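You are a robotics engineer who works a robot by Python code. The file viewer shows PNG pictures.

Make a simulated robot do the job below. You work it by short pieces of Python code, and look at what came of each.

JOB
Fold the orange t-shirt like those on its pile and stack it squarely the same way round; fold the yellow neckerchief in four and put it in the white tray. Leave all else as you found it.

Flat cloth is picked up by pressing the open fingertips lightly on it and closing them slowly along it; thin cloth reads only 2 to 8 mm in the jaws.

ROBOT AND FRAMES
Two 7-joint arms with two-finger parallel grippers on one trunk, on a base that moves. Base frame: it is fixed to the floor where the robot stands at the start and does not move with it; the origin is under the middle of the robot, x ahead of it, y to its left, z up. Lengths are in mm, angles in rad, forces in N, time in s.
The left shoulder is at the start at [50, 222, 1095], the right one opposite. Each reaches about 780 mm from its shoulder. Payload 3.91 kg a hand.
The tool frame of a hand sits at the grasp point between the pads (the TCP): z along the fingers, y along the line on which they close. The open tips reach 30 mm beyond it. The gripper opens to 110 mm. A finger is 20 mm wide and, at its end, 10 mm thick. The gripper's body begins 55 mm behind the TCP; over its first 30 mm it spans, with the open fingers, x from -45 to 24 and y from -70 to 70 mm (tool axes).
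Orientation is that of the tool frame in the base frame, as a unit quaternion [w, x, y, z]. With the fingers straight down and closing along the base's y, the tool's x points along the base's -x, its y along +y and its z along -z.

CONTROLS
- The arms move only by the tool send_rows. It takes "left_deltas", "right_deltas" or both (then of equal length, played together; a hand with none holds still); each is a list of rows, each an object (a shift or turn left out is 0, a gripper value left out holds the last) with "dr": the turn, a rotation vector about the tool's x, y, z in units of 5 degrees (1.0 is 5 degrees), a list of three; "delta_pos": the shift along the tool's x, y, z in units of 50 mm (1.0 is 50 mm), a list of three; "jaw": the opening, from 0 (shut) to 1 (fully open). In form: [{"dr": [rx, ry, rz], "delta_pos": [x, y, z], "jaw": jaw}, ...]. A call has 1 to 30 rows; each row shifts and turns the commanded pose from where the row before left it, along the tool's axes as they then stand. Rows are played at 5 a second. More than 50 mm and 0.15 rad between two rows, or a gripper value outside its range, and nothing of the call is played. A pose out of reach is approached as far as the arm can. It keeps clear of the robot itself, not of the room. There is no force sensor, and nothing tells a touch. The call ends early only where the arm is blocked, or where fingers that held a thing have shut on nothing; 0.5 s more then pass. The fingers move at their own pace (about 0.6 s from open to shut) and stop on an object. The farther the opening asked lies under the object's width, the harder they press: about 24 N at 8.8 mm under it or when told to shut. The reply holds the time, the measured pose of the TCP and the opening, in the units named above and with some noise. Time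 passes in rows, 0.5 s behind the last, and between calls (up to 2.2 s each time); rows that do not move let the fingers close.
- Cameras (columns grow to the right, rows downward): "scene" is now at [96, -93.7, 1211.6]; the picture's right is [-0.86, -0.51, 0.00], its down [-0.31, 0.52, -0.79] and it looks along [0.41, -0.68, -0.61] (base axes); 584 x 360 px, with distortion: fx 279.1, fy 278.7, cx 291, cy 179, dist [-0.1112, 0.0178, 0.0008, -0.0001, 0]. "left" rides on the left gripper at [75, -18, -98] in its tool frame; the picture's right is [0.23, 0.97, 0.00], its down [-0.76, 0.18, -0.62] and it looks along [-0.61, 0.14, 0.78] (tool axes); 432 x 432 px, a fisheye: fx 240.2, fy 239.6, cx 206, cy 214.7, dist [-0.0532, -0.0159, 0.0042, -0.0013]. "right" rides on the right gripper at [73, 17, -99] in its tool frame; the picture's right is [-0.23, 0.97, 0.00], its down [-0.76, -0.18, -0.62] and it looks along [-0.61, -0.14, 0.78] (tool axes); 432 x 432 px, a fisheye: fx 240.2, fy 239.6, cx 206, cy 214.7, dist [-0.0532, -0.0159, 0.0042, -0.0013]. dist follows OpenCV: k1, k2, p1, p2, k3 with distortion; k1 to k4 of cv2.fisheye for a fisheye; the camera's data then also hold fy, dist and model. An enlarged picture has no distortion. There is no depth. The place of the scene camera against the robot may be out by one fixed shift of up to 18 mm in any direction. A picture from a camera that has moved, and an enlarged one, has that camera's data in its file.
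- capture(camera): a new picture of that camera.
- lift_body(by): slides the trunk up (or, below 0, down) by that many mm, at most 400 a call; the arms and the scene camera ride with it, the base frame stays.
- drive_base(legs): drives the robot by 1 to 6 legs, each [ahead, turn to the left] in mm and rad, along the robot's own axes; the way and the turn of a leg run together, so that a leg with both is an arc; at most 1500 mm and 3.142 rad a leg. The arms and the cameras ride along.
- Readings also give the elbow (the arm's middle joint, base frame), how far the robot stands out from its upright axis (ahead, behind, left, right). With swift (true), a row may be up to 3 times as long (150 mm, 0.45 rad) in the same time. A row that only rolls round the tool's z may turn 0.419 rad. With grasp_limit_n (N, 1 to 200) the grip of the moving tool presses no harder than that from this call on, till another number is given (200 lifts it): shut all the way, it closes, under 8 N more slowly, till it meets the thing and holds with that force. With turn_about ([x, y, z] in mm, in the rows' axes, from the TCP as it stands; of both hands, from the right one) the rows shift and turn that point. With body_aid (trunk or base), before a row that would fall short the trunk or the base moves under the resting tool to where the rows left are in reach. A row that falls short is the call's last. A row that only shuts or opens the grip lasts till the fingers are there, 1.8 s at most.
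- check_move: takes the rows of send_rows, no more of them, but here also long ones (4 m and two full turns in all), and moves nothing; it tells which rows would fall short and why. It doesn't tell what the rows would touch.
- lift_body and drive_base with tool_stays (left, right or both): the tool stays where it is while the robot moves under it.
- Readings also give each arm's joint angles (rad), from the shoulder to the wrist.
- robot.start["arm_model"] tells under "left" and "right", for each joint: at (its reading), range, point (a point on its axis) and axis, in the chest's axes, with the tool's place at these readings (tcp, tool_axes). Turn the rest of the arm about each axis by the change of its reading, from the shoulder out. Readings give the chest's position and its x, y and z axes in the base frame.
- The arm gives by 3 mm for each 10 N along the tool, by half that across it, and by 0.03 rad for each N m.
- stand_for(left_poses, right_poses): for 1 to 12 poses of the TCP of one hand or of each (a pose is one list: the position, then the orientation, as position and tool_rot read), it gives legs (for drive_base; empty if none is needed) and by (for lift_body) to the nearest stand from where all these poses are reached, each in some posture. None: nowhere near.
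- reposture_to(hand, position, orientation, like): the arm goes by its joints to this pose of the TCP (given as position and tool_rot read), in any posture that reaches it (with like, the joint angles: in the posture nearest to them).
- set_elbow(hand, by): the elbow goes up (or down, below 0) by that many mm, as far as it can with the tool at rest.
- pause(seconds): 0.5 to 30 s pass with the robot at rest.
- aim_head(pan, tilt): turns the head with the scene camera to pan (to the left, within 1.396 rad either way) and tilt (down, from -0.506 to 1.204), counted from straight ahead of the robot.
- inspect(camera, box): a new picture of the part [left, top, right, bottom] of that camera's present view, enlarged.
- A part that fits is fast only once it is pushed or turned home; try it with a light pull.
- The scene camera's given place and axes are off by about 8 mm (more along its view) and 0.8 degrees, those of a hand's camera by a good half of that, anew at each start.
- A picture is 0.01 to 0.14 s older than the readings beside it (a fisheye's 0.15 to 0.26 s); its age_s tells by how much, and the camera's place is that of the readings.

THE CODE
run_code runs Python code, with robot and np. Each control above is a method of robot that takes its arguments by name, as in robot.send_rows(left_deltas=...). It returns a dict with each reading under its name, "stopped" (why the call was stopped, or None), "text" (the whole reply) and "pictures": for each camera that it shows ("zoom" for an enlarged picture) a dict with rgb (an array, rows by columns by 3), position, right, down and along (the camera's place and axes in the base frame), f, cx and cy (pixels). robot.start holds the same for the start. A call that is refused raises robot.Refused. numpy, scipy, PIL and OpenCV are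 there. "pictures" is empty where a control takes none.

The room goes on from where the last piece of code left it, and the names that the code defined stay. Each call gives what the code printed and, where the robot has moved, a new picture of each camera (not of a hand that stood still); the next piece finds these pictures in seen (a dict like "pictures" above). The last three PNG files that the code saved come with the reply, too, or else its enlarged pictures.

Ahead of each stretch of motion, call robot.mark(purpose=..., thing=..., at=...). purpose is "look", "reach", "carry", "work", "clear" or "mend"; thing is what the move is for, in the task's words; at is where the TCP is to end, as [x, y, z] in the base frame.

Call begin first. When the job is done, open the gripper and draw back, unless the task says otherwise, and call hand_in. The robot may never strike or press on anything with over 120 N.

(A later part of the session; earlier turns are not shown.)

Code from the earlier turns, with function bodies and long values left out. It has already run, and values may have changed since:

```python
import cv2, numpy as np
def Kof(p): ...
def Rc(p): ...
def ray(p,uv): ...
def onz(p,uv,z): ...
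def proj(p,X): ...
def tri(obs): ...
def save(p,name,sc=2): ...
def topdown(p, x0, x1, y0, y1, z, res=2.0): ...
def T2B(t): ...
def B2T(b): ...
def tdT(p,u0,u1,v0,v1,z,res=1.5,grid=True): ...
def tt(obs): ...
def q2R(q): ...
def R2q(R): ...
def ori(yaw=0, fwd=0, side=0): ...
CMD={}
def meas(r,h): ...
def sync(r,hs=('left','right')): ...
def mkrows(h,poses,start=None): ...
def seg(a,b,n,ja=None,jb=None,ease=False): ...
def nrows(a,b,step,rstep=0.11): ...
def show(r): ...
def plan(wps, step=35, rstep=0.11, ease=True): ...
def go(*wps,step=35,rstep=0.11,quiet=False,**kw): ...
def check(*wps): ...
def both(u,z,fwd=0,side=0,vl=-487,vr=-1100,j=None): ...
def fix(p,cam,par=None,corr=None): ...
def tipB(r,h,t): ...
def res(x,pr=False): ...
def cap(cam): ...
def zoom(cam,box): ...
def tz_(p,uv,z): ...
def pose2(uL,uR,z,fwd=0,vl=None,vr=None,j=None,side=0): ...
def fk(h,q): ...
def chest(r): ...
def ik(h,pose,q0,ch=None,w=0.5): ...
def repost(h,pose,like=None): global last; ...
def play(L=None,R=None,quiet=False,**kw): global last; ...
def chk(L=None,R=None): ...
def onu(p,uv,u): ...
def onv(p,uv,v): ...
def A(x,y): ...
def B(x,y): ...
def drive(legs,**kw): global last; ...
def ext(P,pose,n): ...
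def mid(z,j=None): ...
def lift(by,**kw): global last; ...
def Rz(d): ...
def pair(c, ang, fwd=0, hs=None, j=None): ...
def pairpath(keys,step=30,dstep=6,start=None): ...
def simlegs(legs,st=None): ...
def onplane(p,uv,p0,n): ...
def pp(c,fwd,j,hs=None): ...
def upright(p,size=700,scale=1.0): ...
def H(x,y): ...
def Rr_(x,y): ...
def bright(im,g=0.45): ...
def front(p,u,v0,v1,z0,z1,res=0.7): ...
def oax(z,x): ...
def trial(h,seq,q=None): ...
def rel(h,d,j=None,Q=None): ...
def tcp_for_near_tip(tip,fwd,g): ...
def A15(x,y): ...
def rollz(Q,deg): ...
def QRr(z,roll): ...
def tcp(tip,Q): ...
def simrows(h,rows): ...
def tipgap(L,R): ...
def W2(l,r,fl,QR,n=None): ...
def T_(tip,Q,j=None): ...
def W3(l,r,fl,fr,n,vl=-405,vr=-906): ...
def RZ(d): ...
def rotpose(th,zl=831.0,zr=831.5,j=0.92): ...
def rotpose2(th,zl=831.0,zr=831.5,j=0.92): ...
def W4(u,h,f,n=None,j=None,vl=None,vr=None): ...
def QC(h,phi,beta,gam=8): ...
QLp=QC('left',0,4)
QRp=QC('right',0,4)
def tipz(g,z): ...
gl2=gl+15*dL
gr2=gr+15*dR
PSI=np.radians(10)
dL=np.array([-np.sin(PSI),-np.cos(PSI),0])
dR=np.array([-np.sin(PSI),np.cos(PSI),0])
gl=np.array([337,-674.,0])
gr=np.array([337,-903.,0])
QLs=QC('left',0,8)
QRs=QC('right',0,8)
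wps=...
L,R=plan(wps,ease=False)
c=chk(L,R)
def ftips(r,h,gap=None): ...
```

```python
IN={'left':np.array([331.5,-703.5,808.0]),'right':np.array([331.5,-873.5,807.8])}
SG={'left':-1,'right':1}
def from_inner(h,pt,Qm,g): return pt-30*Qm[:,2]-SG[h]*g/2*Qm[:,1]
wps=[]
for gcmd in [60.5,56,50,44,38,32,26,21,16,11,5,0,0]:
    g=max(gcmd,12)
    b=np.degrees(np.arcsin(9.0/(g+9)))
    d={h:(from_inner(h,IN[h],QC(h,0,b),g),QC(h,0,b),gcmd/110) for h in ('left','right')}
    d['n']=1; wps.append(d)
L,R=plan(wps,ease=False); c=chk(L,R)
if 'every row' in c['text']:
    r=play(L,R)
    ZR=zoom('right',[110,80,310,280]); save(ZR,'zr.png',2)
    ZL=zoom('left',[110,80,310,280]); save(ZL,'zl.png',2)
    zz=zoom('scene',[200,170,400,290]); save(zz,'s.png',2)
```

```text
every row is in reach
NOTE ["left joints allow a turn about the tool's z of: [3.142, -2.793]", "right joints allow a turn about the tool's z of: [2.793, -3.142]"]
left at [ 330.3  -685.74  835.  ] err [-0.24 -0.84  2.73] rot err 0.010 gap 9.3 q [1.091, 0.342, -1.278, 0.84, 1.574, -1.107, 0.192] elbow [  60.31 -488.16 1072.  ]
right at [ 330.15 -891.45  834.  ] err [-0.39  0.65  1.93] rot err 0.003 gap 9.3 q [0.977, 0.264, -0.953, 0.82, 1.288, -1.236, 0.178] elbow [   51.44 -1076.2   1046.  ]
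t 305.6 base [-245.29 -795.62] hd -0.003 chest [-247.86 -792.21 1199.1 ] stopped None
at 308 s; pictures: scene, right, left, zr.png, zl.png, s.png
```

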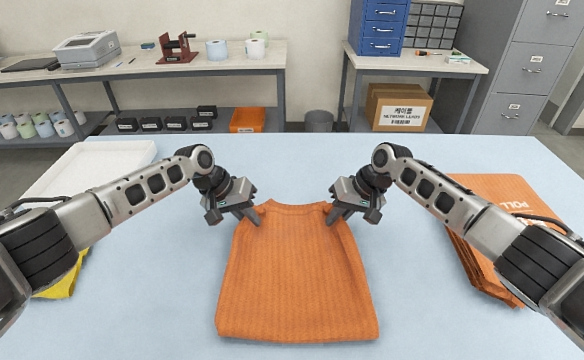

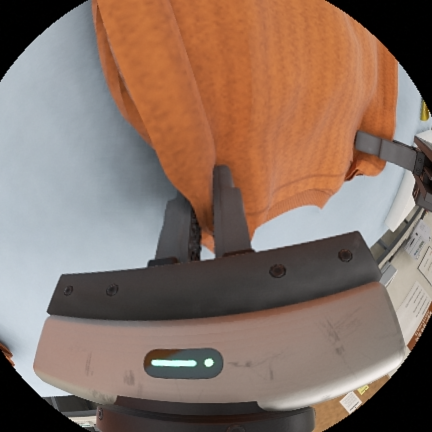

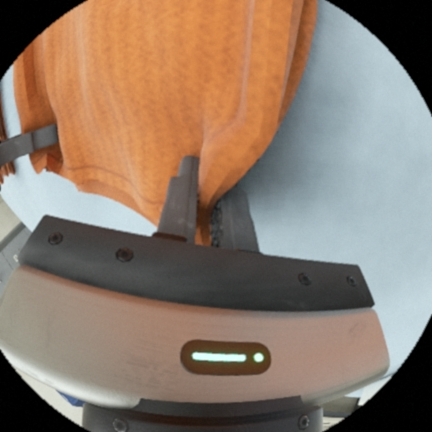

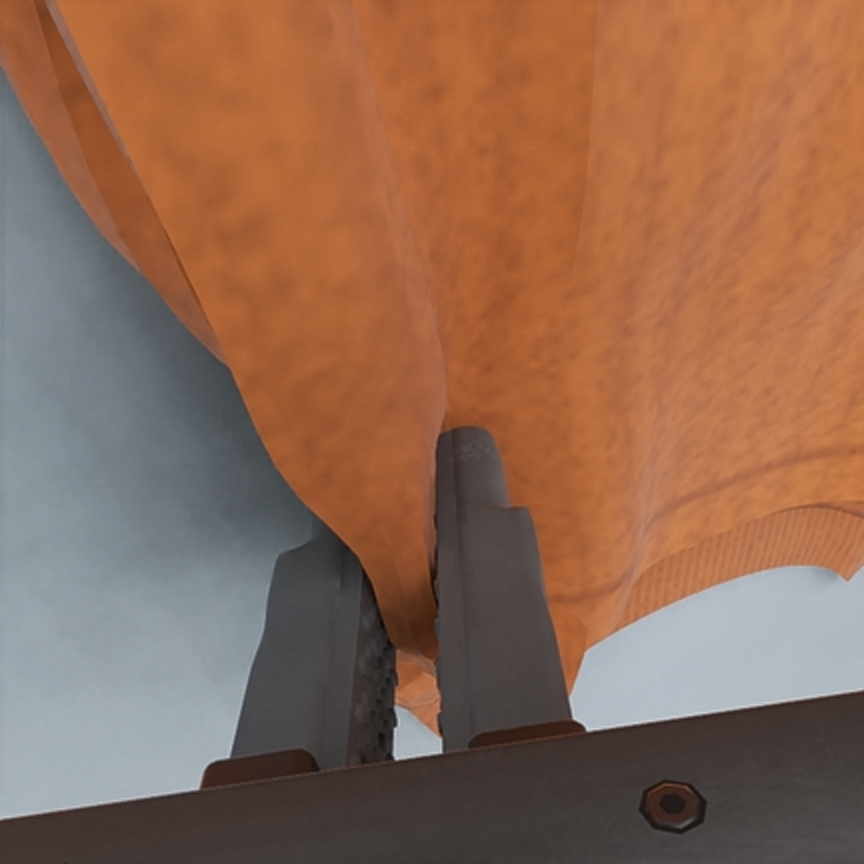

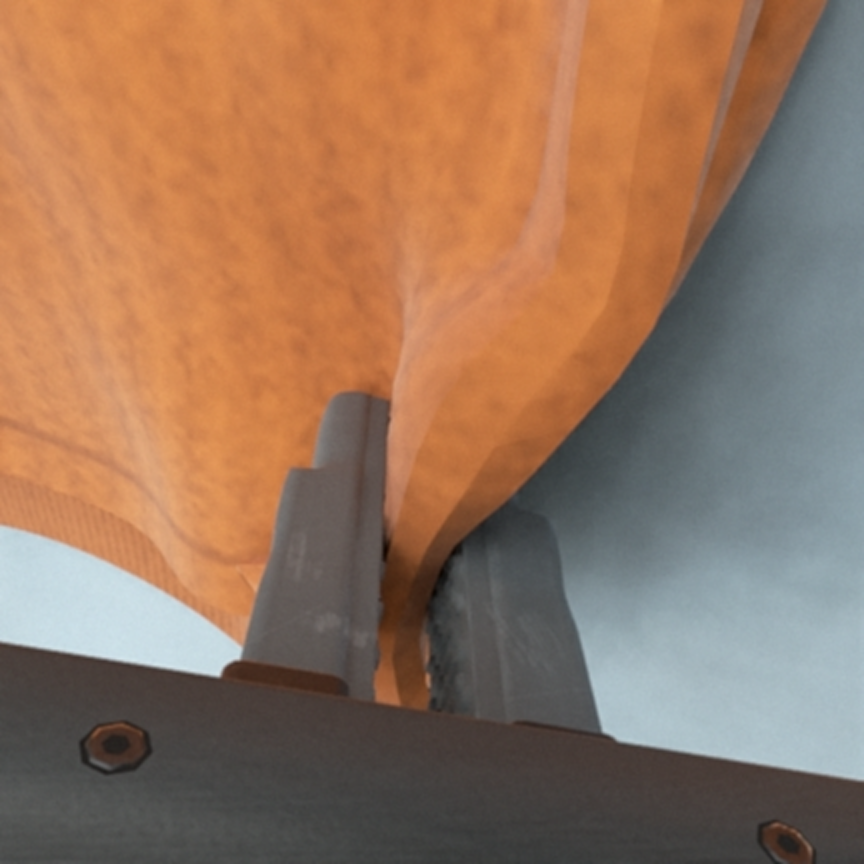

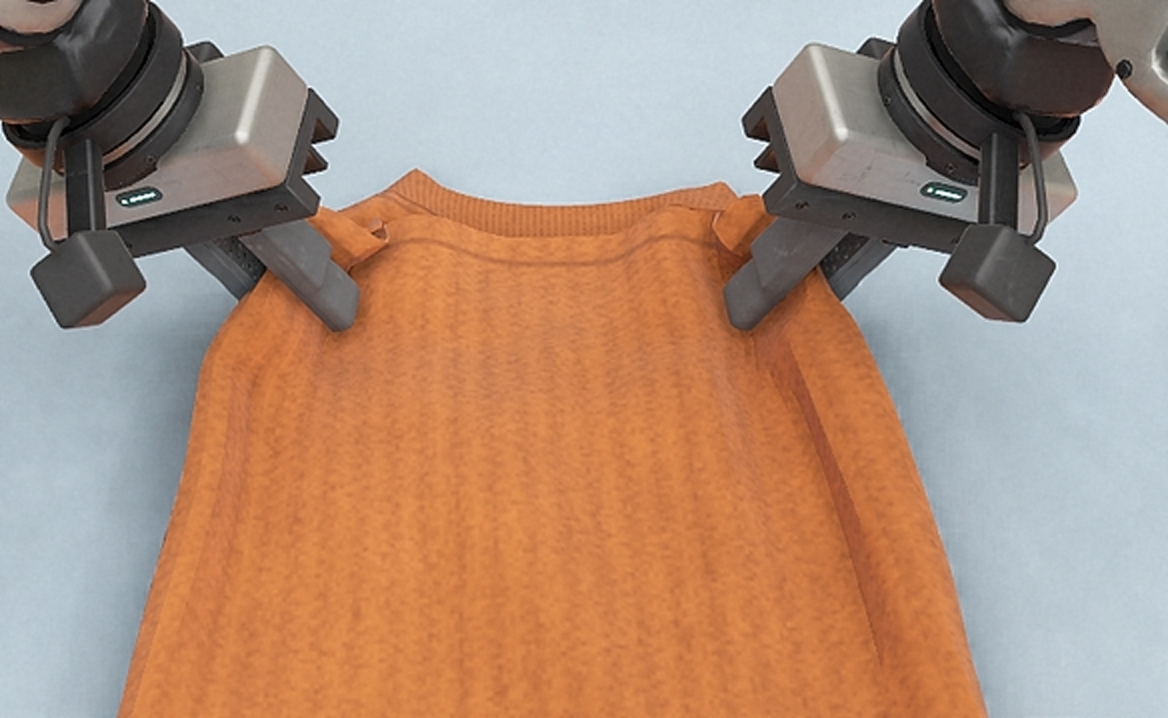

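```python
VC=-788.5
def W5(u,z,phi,beta,hw,n=None,j=None,vc=None,gam=8):
    vc=VC if vc is None else vc
    d=dict(left=T_([u,vc+hw,z],QC('left',phi,beta,gam),j),right=T_([u,vc-hw,z],QC('right',phi,beta,gam),j))
    if n: d['n']=n
    return d
wps=[W5(328,825,6,32,90,2),W5(300,905,30,48,88,4)]
L,R=plan(wps,ease=False); c=chk(L,R)
if 'every row' in c['text']:
    robot.mark(purpose='carry',thing='orange t-shirt',at=[float(x) for x in T2B(np.array([165,-1390,890.]))])
    r=play(L,R)
    pr=cap('right'); pl=cap('left'); save(pr,'r.png',2); save(pl,'l.png',2)
    zz=zoom('scene',[170,150,430,330]); save(zz,'s.png',2)
```

```text
every row is in reach
NOTE ["left joints allow a turn about the tool's z of: [2.967, -3.665]", "right joints allow a turn about the tool's z of: [2.967, -2.967]"]
left at [ 289.1  -678.52  922.6 ] err [-0.72 -0.49  0.52] rot err 0.006 gap 8.6 q [0.857, 0.752, -1.068, 1.508, 1.719, -0.717, -0.024] elbow [ -17.06 -379.49 1057.  ]
right at [ 289.12 -899.13  921.9 ] err [-0.7  -0.17 -0.18] rot err 0.003 gap 8.8 q [0.658, 0.609, -0.723, 1.504, 1.48, -0.925, -0.007] elbow [  -31.44 -1173.76  1010.  ]
t 312.3 base [-245.29 -795.62] hd -0.003 chest [-246.65 -792.29 1200.1 ] stopped None
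at 314 s; pictures: scene, right, left, r.png, l.png, s.png
```

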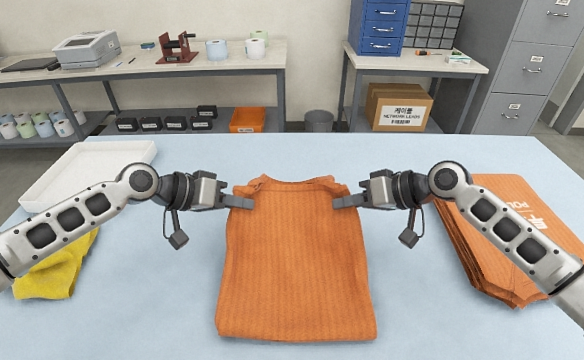

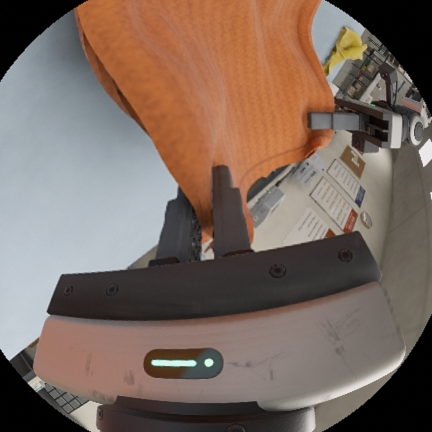

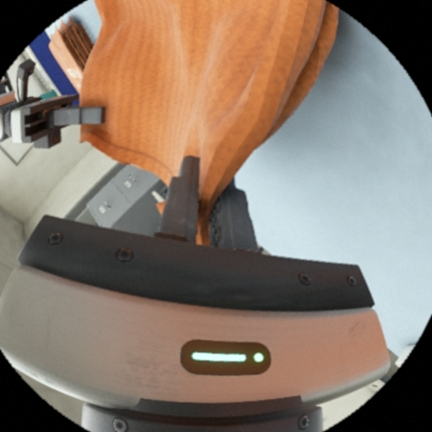

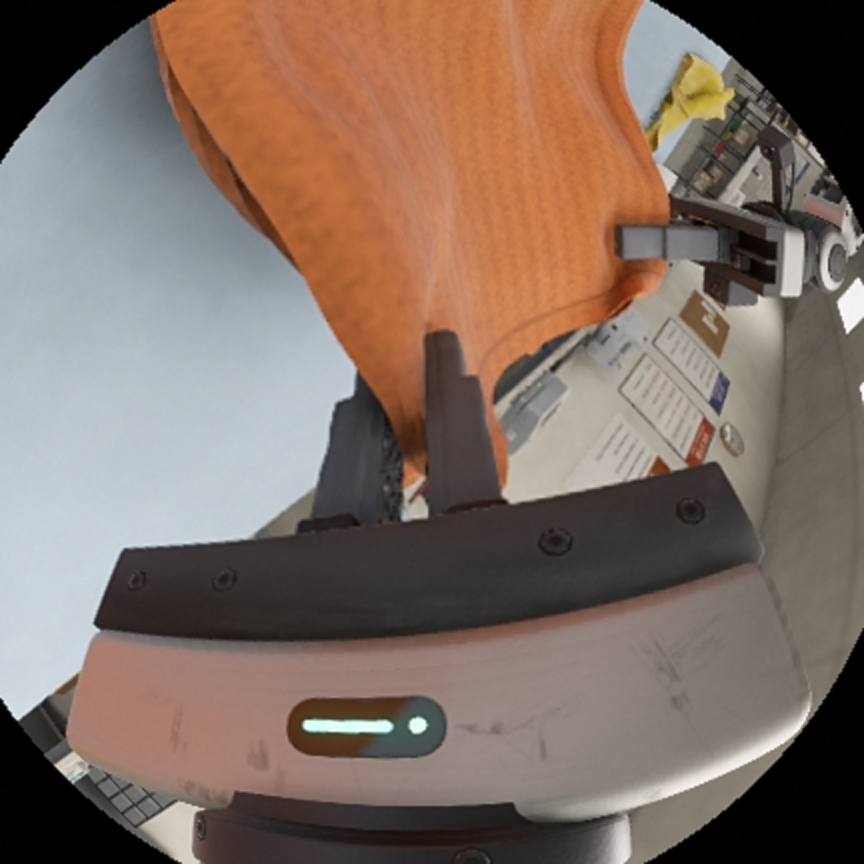

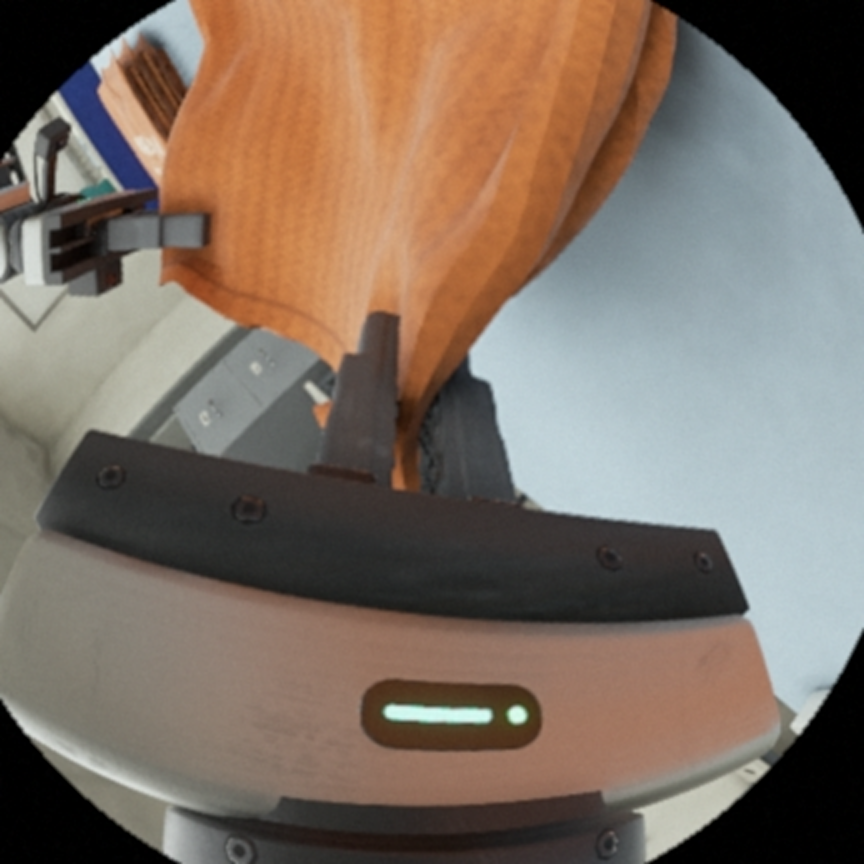

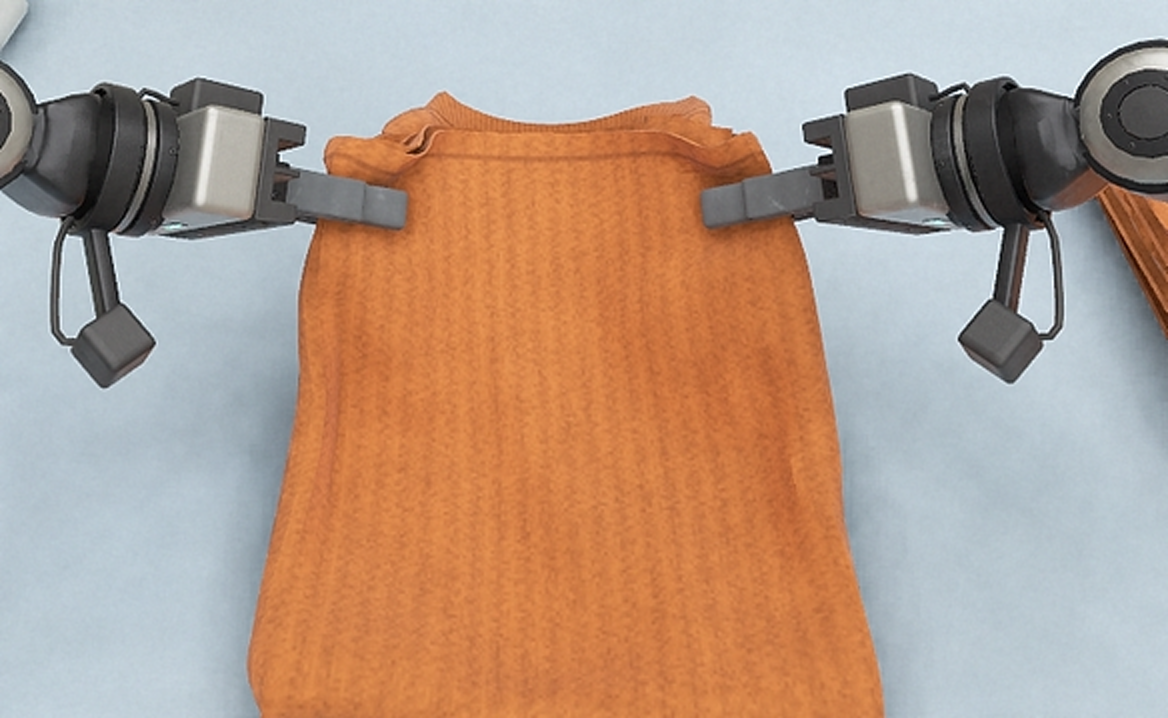

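```python
wps=[W5(245,1000,60,60,87,4),W5(208,1090,82,66,87,3),W5(205,1160,90,68,87,3),W5(205,1185,90,68,87,2)]
L,R=plan(wps,ease=False); c=chk(L,R)
if 'every row' in c['text']:
    r=play(L,R)
    p=cap('scene'); save(p,'s.png',2)
    pr=cap('right'); pl=cap('left'); save(pr,'r.png',2); save(pl,'l.png',2)
```

```text
every row is in reach
NOTE ["left joints allow a turn about the tool's z of: [2.443, -4.363]", "right joints allow a turn about the tool's z of: [4.363, -2.443]"]
left at [ 192.57 -674.56 1184.9 ] err [-1.3  -0.91 -0.77] rot err 0.004 gap 8.5 q [0.677, 1.016, -0.52, 2.094, 2.103, -0.579, -0.789] elbow [ -79.46 -321.81 1081.  ]
right at [ 193.21 -902.74 1184.7 ] err [-0.66  0.61 -0.97] rot err 0.005 gap 8.7 q [0.553, 0.805, -0.304, 2.101, 1.838, -0.764, -0.623] elbow [  -69.95 -1224.64  1030.  ]
t 316.6 base [-245.29 -795.62] hd -0.003 chest [-246.91 -792.17 1199.2 ] stopped None
at 318 s; pictures: scene, right, left, s.png, r.png, l.png
```

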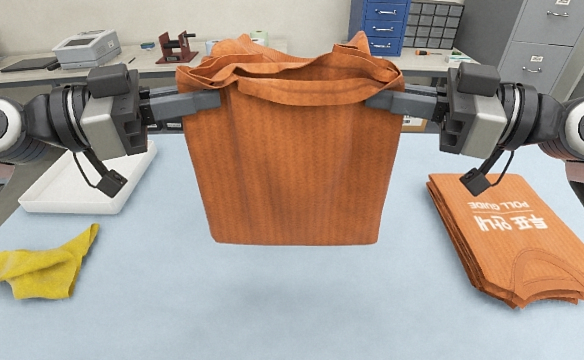

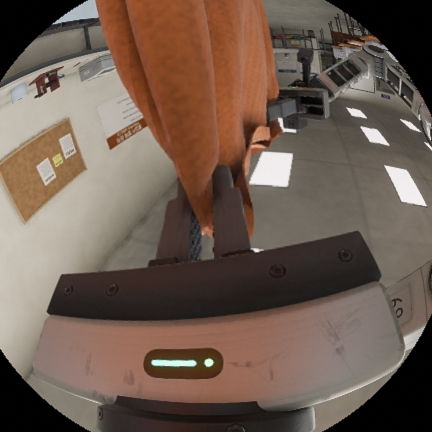

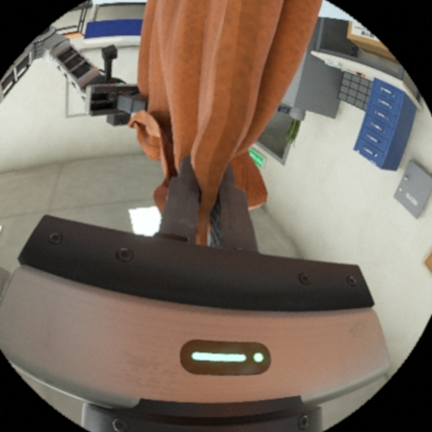

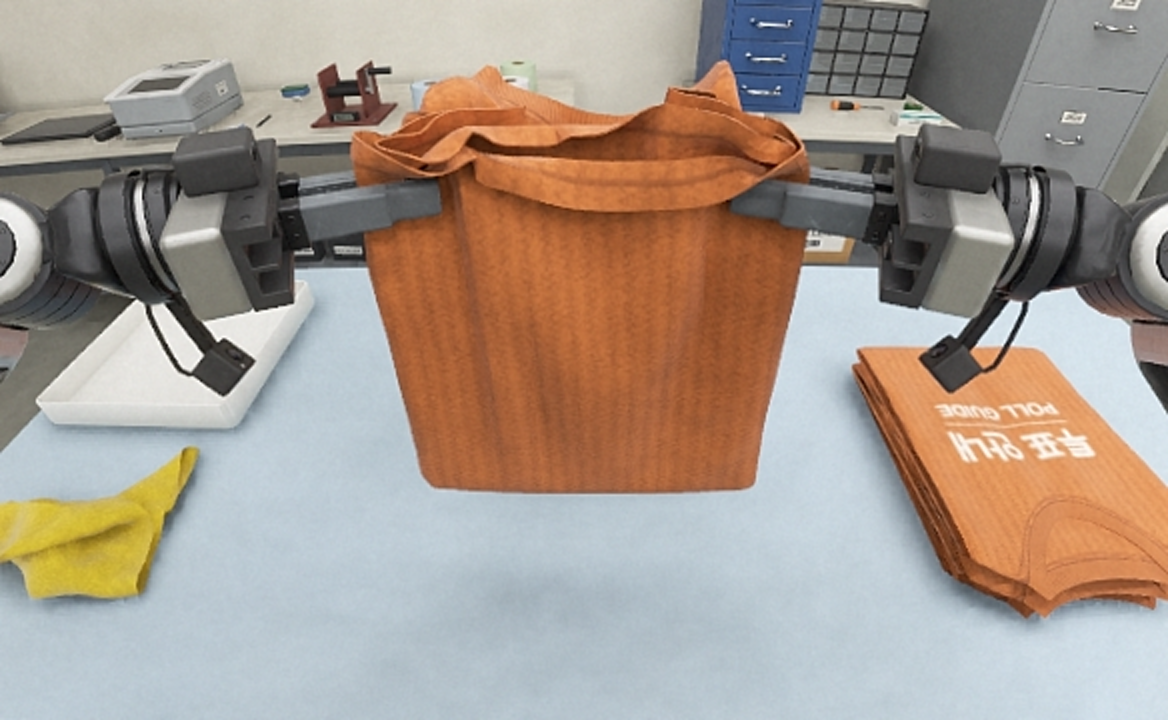

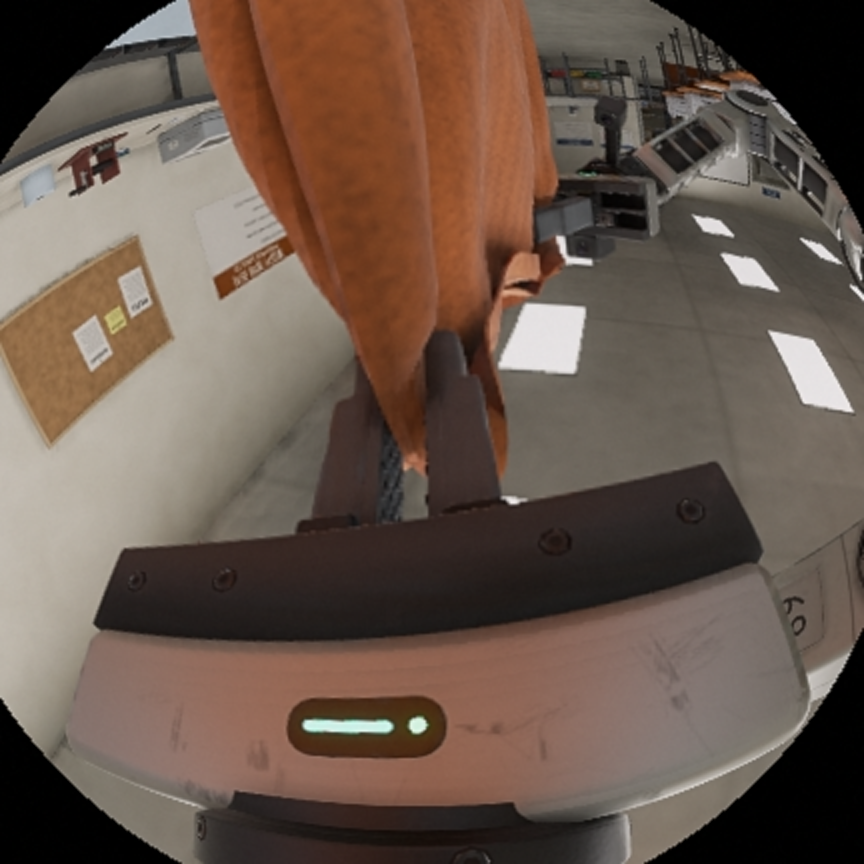

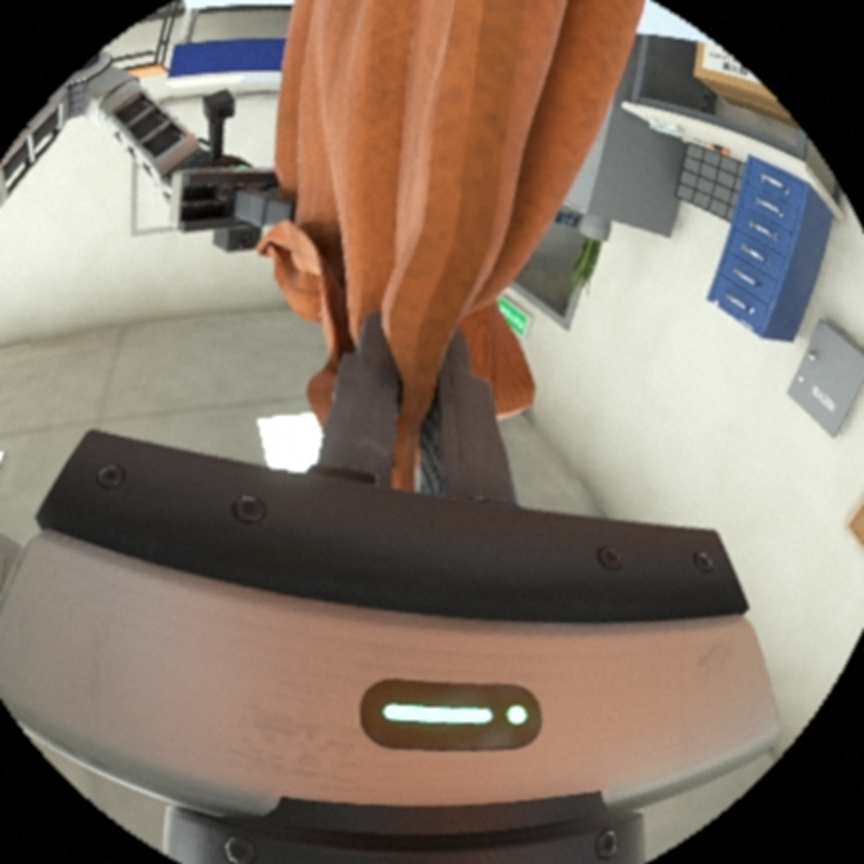

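```python
for k,(x,y) in {'botL':(428,487),'botR':(755,487),'botM':(600,492),'sideL':(385,340),'sideR':(785,340)}.items():
    print(k,np.round(onu(p,(x/2,y/2),200)),np.round(onu(p,(x/2,y/2),212)))
for legs in ([[-50,-0.6],[0,-0.968],[478,0],[40,1.571]],[[-30,-0.6],[0,-0.968],[470,0],[45,1.571]]):
    print(simlegs(legs))
```

```text
botL [[ 200. -647.  904.]] [[ 212. -641.  888.]]
botR [[ 200. -941.  902.]] [[ 212. -947.  886.]]
botM [[ 200. -802.  897.]] [[ 212. -802.  881.]]
sideL [[ 200. -648. 1072.]] [[ 212. -643. 1062.]]
sideR [[ 200. -930. 1070.]] [[ 212. -935. 1060.]]
[(-294, -778, np.float64(-0.601)), (-294, -778, np.float64(-1.569)), (-293, -1256, np.float64(-1.569)), (-267, -1281, np.float64(0.002))]
[(-275, -783, np.float64(-0.601)), (-275, -783, np.float64(-1.569)), (-274, -1253, np.float64(-1.569)), (-245, -1282, np.float64(0.002))]
at 318 s; pictures: none, as the robot has not moved
```

```python
robot.mark(purpose='carry',thing='orange t-shirt',at=[float(x) for x in T2B(np.array([195,-1398,1185.]))])
r=drive([[-30,-0.6],[0,-0.968],[473,0],[45,1.571]])
p=cap('scene'); save(p,'s.png',2)
print(CMD)
```

```text
left at [  198.02 -1175.1   1184.9 ] err [0. 0. 0.] rot err 0.000 gap 7.9 q [0.675, 1.019, -0.52, 2.098, 2.093, -0.572, -0.78] elbow [ -71.91 -820.27 1082.  ]
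right at [  196.93 -1403.51  1184.4 ] err [0. 0. 0.] rot err 0.000 gap 8.1 q [0.557, 0.803, -0.304, 2.094, 1.845, -0.773, -0.627] elbow [  -69.08 -1722.42  1030.  ]
t 328.2 base [ -240.97 -1286.11] hd -0.012 chest [ -242.71 -1289.12  1199.2 ] stopped None
{'left': (array([  198.02, -1175.1 ,  1184.9 ]), array([[ 0.05,  0.93,  0.37],
       [ 0.05,  0.36, -0.93],
       [-1.  ,  0.06, -0.02]])), 'right': (array([  196.93, -1403.51,  1184.4 ]), array([[ 0.05, -0.93,  0.38],
       [-0.04,  0.37,  0.93],
       [-1.  , -0.06, -0.02]]))}
at 329 s; pictures: scene, right, left, s.png
```

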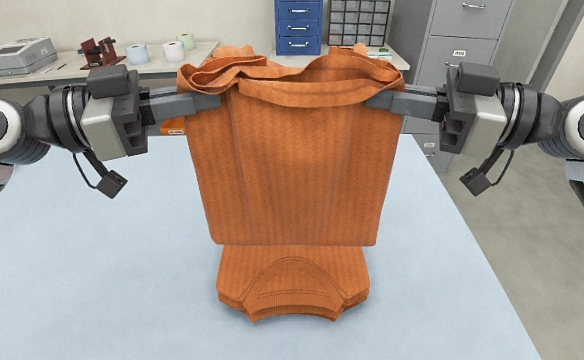

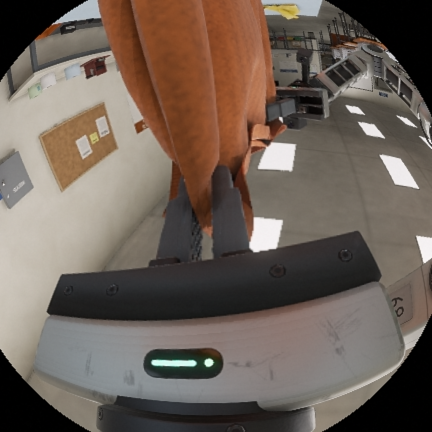

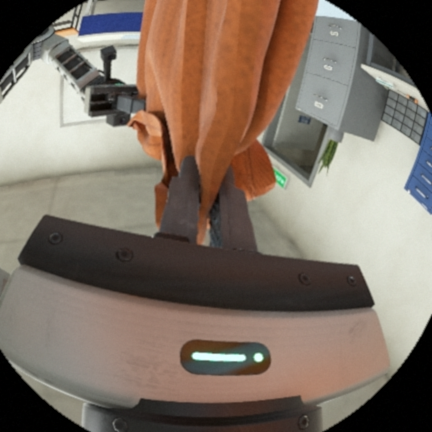

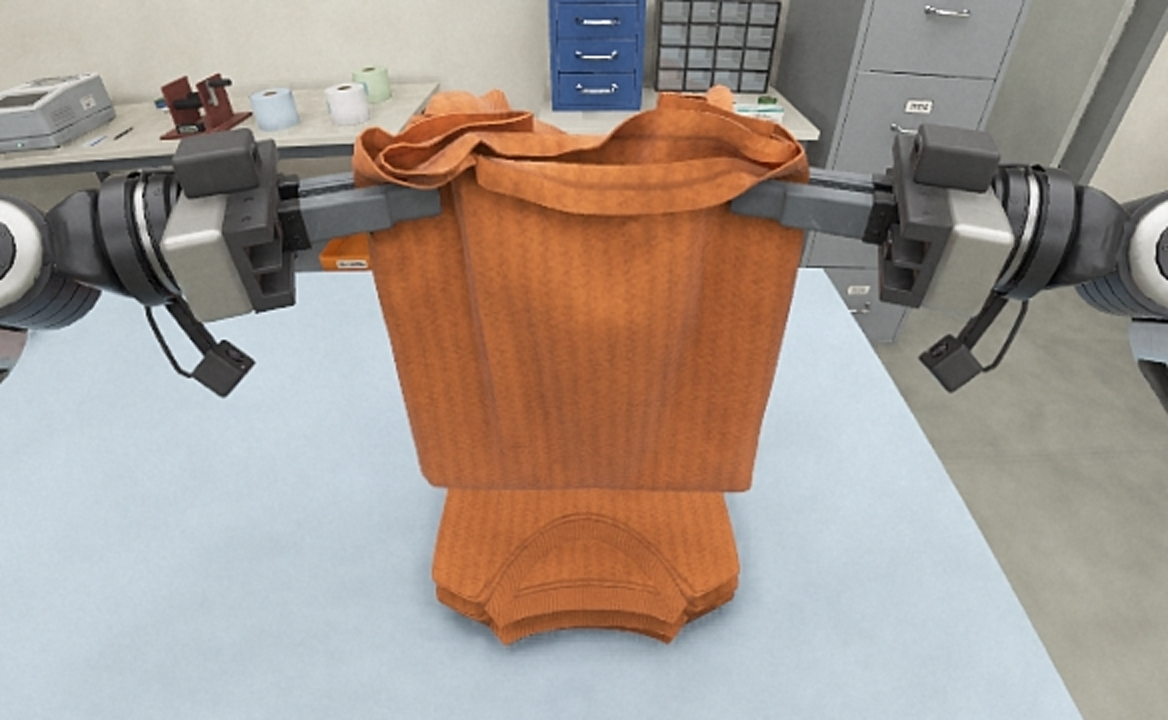

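```python
zz=zoom('scene',[200,230,390,335]); save(zz,'z1.png',2)
for k,(x,y) in {'shL':(433,575),'shR':(739,570),'edgeL':(446,492),'edgeR':(724,492)}.items():
    print(k,np.round(tz_(p,(x/2,y/2),849)))
for k,(x,y) in {'botL':(425,483),'botR':(751,487),'botM':(600,491),'sideL':(387,340),'sideR':(783,340)}.items():
    print(k,np.round(onu(p,(x/2,y/2),204)))
z2=zoom('scene',[160,20,420,130]); save(z2,'z2.png',2)
```

```text
shL [[  149. -1152.   849.]]
shR [[  151. -1426.   849.]]
edgeL [[  241. -1148.   849.]]
edgeR [[  237. -1429.   849.]]
botL [[  204. -1147.   912.]]
botR [[  204. -1439.   901.]]
botM [[  204. -1302.   899.]]
sideL [[  204. -1151.  1073.]]
sideR [[  204. -1430.  1069.]]
at 329 s; pictures: z1.png, z2.png
```

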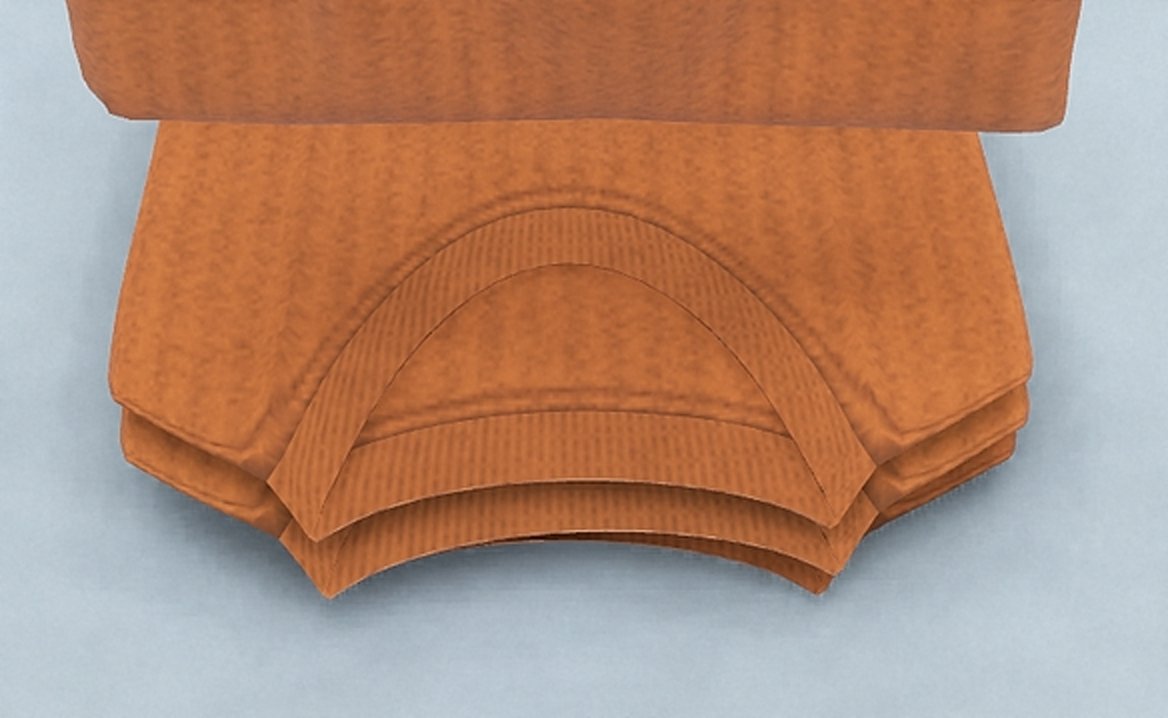

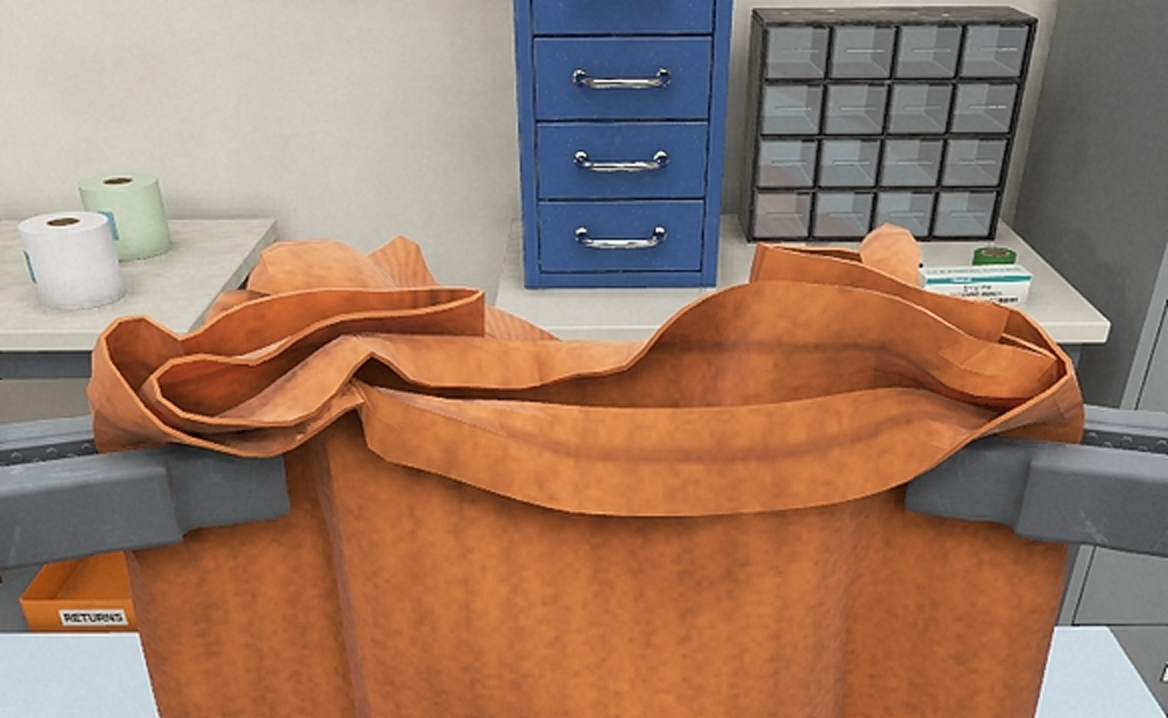

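```python
for k,(x,y) in {'tipL':(318,541),'tipR':(835,527),'cL':(110,392),'cR':(1030,378),'neck':(575,480)}.items():
    print(k,[np.round(tz_(zz,(x/2,y/2),z_)[0]) for z_ in (840,848)])
print('lowest tips',tz_(zz,(330/2,598/2),818),tz_(zz,(820/2,596/2),803))
PP=p
```

```text
tipL [array([  106., -1217.,   840.]), array([  102., -1219.,   848.])]
tipR [array([  108., -1363.,   840.]), array([  105., -1362.,   848.])]
cL [array([  151., -1150.,   840.]), array([  146., -1152.,   848.])]
cR [array([  152., -1428.,   840.]), array([  148., -1426.,   848.])]
neck [array([  122., -1290.,   840.]), array([  119., -1290.,   848.])]
lowest tips [[   99.6  -1219.26   818.  ]] [[  104.93 -1361.8    803.  ]]
at 329 s; pictures: none, as the robot has not moved
```

```python
VC=-1288.0
wps=[W5(300,1183,90,63,87,3),W5(440,1172,90,58,87,4),W5(468,1150,92,57,87,2),W5(464,1136,96,58,87,1),
     W5(430,1120,104,63,87,2),W5(380,1075,118,72,87,3),W5(320,1015,136,83,87,4),W5(260,955,156,94,87,4),W5(222,915,170,102,87,3)]
L,R=plan(wps,ease=False); print(len(L)); c=chk(L,R)
for h,s in (('left',1),('right',-1)):
    trial(h,[('half',(-241,-1288,1199),tcp([320,-1288+s*87,1015],QC(h,136,83)),QC(h,136,83)),
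      ('end',(-241,-1288,1199),tcp([190,-1288+s*87,874],QC(h,180,110)),QC(h,180,110)),
      ('out',(-241,-1288,1199),tcp([185,-1288+s*160,895],QC(h,180,112)),QC(h,180,112))])
```

```text
26
every row is in reach
  left half [ 0.73  0.4  -0.43  1.01  2.2  -1.34 -2.36] err 0 [   9. -959. 1005.]
  left end [ 0.34  0.59 -0.48  1.49  1.88 -1.21 -2.97] err 0 [ -90. -907.  967.]
  left out [ 0.32  0.74 -0.39  1.5   1.97 -1.33 -2.99] err 0 [-103. -870.  992.]
  right half [ 0.7   0.32 -0.27  1.01  2.04 -1.41 -2.31] err 0 [    8. -1599.   995.]
  right end [ 0.29  0.49 -0.34  1.49  1.75 -1.33 -2.94] err 0 [  -97. -1645.   950.]
  right out [ 0.27  0.63 -0.24  1.5   1.84 -1.44 -2.95] err 0 [ -107. -1683.   971.]
at 329 s; pictures: scene
```

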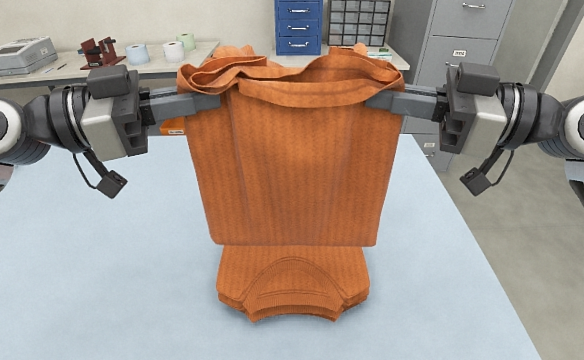

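```python
wps=[W5(440,1170,90,58,87),W5(464,1152,92,57,87,3)]
L,R=plan(wps,step=32); print(len(L)); c=chk(L,R)
if 'every row' in c['text']:
    robot.mark(purpose='carry',thing='orange t-shirt',at=[float(x) for x in T2B(np.array([190,-1402,884.]))])
    r=play(L,R)
    p=cap('scene'); save(p,'s.png',2)
    zz=zoom('scene',[210,130,380,230]); save(zz,'z1.png',2)
```

```text
11
every row is in reach
NOTE ["left joints allow a turn about the tool's z of: [1.745, -4.538]", "right joints allow a turn about the tool's z of: [4.538, -1.571]"]
left at [  447.51 -1176.25  1151.5 ] err [-0.31 -0.51 -0.15] rot err 0.004 gap 7.9 q [1.094, 0.377, -0.581, 0.934, 2.039, -0.824, -1.333] elbow [  67.24 -970.83 1086.  ]
right at [  448.28 -1399.68  1151.9 ] err [0.45 0.58 0.25] rot err 0.004 gap 8.1 q [1.072, 0.262, -0.386, 0.892, 1.829, -0.92, -1.309] elbow [   67.9  -1584.12  1078.  ]
t 331.7 base [ -240.97 -1286.11] hd -0.012 chest [ -242.66 -1288.99  1199.7 ] stopped None
at 333 s; pictures: scene, right, left, s.png, z1.png
```

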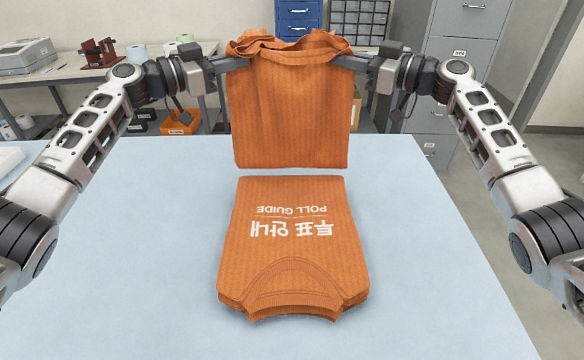

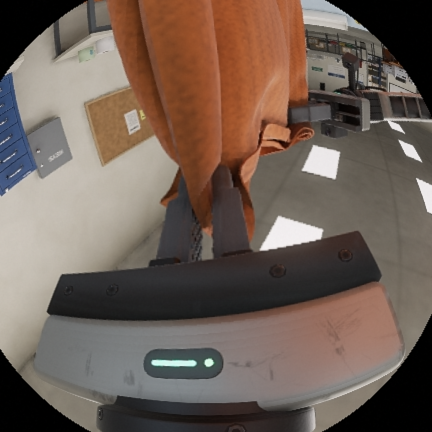

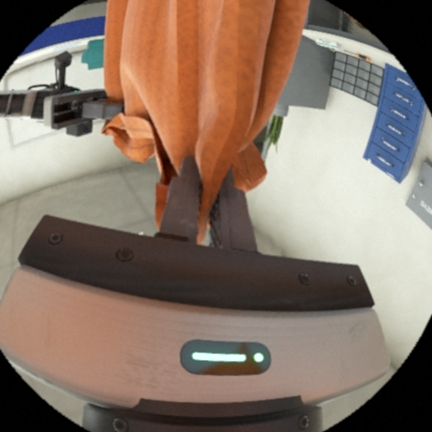

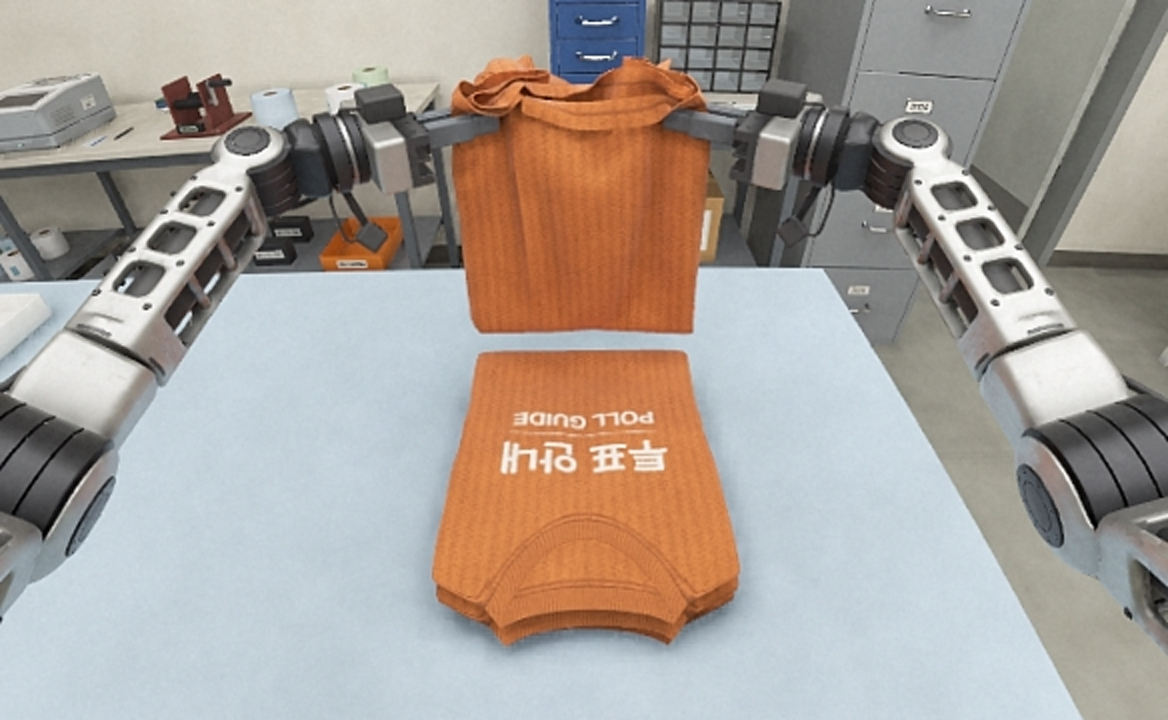

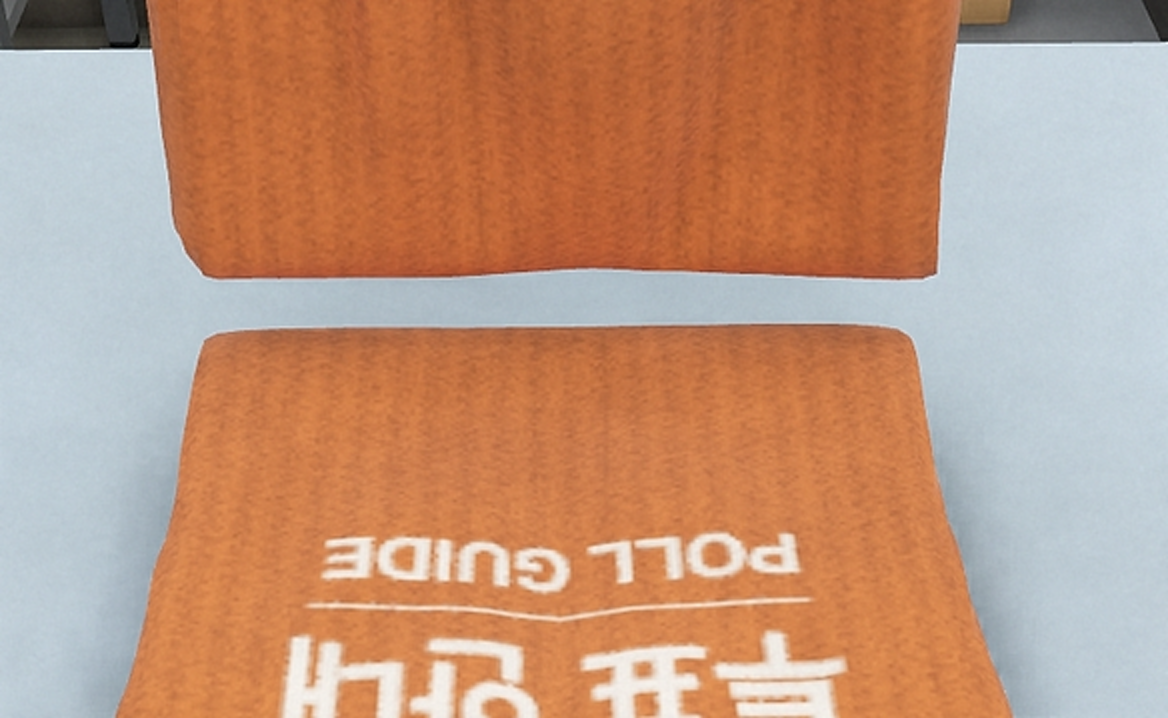

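```python
for k,(x,y) in {'pileL':(203,343),'pileM':(560,326),'pileR':(913,338)}.items():
    print(k,[np.round(tz_(zz,(x/2,y/2),z_)[0]) for z_ in (845,851)])
for k,(x,y) in {'botL':(175,225),'botL2':(205,277),'botM':(580,268),'botR':(937,273)}.items():
    print(k,[np.round(onu(zz,(x/2,y/2),u_)[0]) for u_ in (455,465)])
PILE_REF=(p,zz)
```

```text
pileL [array([  465., -1150.,   845.]), array([  457., -1152.,   851.])]
pileM [array([  473., -1289.,   845.]), array([  465., -1289.,   851.])]
pileR [array([  463., -1425.,   845.]), array([  456., -1423.,   851.])]
botL [array([  455., -1150.,   908.]), array([  465., -1147.,   901.])]
botL2 [array([  455., -1158.,   884.]), array([  465., -1155.,   877.])]
botM [array([  455., -1296.,   887.]), array([  465., -1296.,   879.])]
botR [array([  455., -1429.,   882.]), array([  465., -1431.,   875.])]
at 333 s; pictures: none, as the robot has not moved
```

```python
VC=-1287.0
wps=[W5(463,1131,96,58,87,2),W5(436,1118,104,63,87,2),W5(383,1072,118,72,87,3),W5(322,1012,136,83,87,4),W5(261,952,156,94,87,4),W5(220,914,170,102,87,3)]
L,R=plan(wps,ease=False); print(len(L)); c=chk(L,R)
if 'every row' in c['text']:
    r=play(L,R)
    p=cap('scene'); 
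    zz=zoom('scene',[170,160,410,340]); save(zz,'z1.png',2)
    pr=cap('right'); pl=cap('left'); save(pr,'r.png',2); save(pl,'l.png',2)
```

```text
18
every row is in reach
NOTE ["left joints allow a turn about the tool's z of: [0.175, -6.283]", "right joints allow a turn about the tool's z of: [6.283, -0.175]"]
left at [  220.2 -1171.    920. ] err [ 0.05 -0.34 -0.25] rot err 0.006 gap 7.9 q [0.442, 0.529, -0.431, 1.342, 1.988, -1.335, -2.871] elbow [ -61.14 -925.23  971.  ]
right at [  219.73 -1403.88   919.8 ] err [-0.43 -0.54 -0.45] rot err 0.004 gap 8.1 q [0.422, 0.407, -0.297, 1.325, 1.836, -1.442, -2.829] elbow [  -64.96 -1625.73   955.  ]
t 337.4 base [ -240.97 -1286.11] hd -0.012 chest [ -242.62 -1289.09  1198.8 ] stopped None
at 338 s; pictures: scene, right, left, z1.png, r.png, l.png
```

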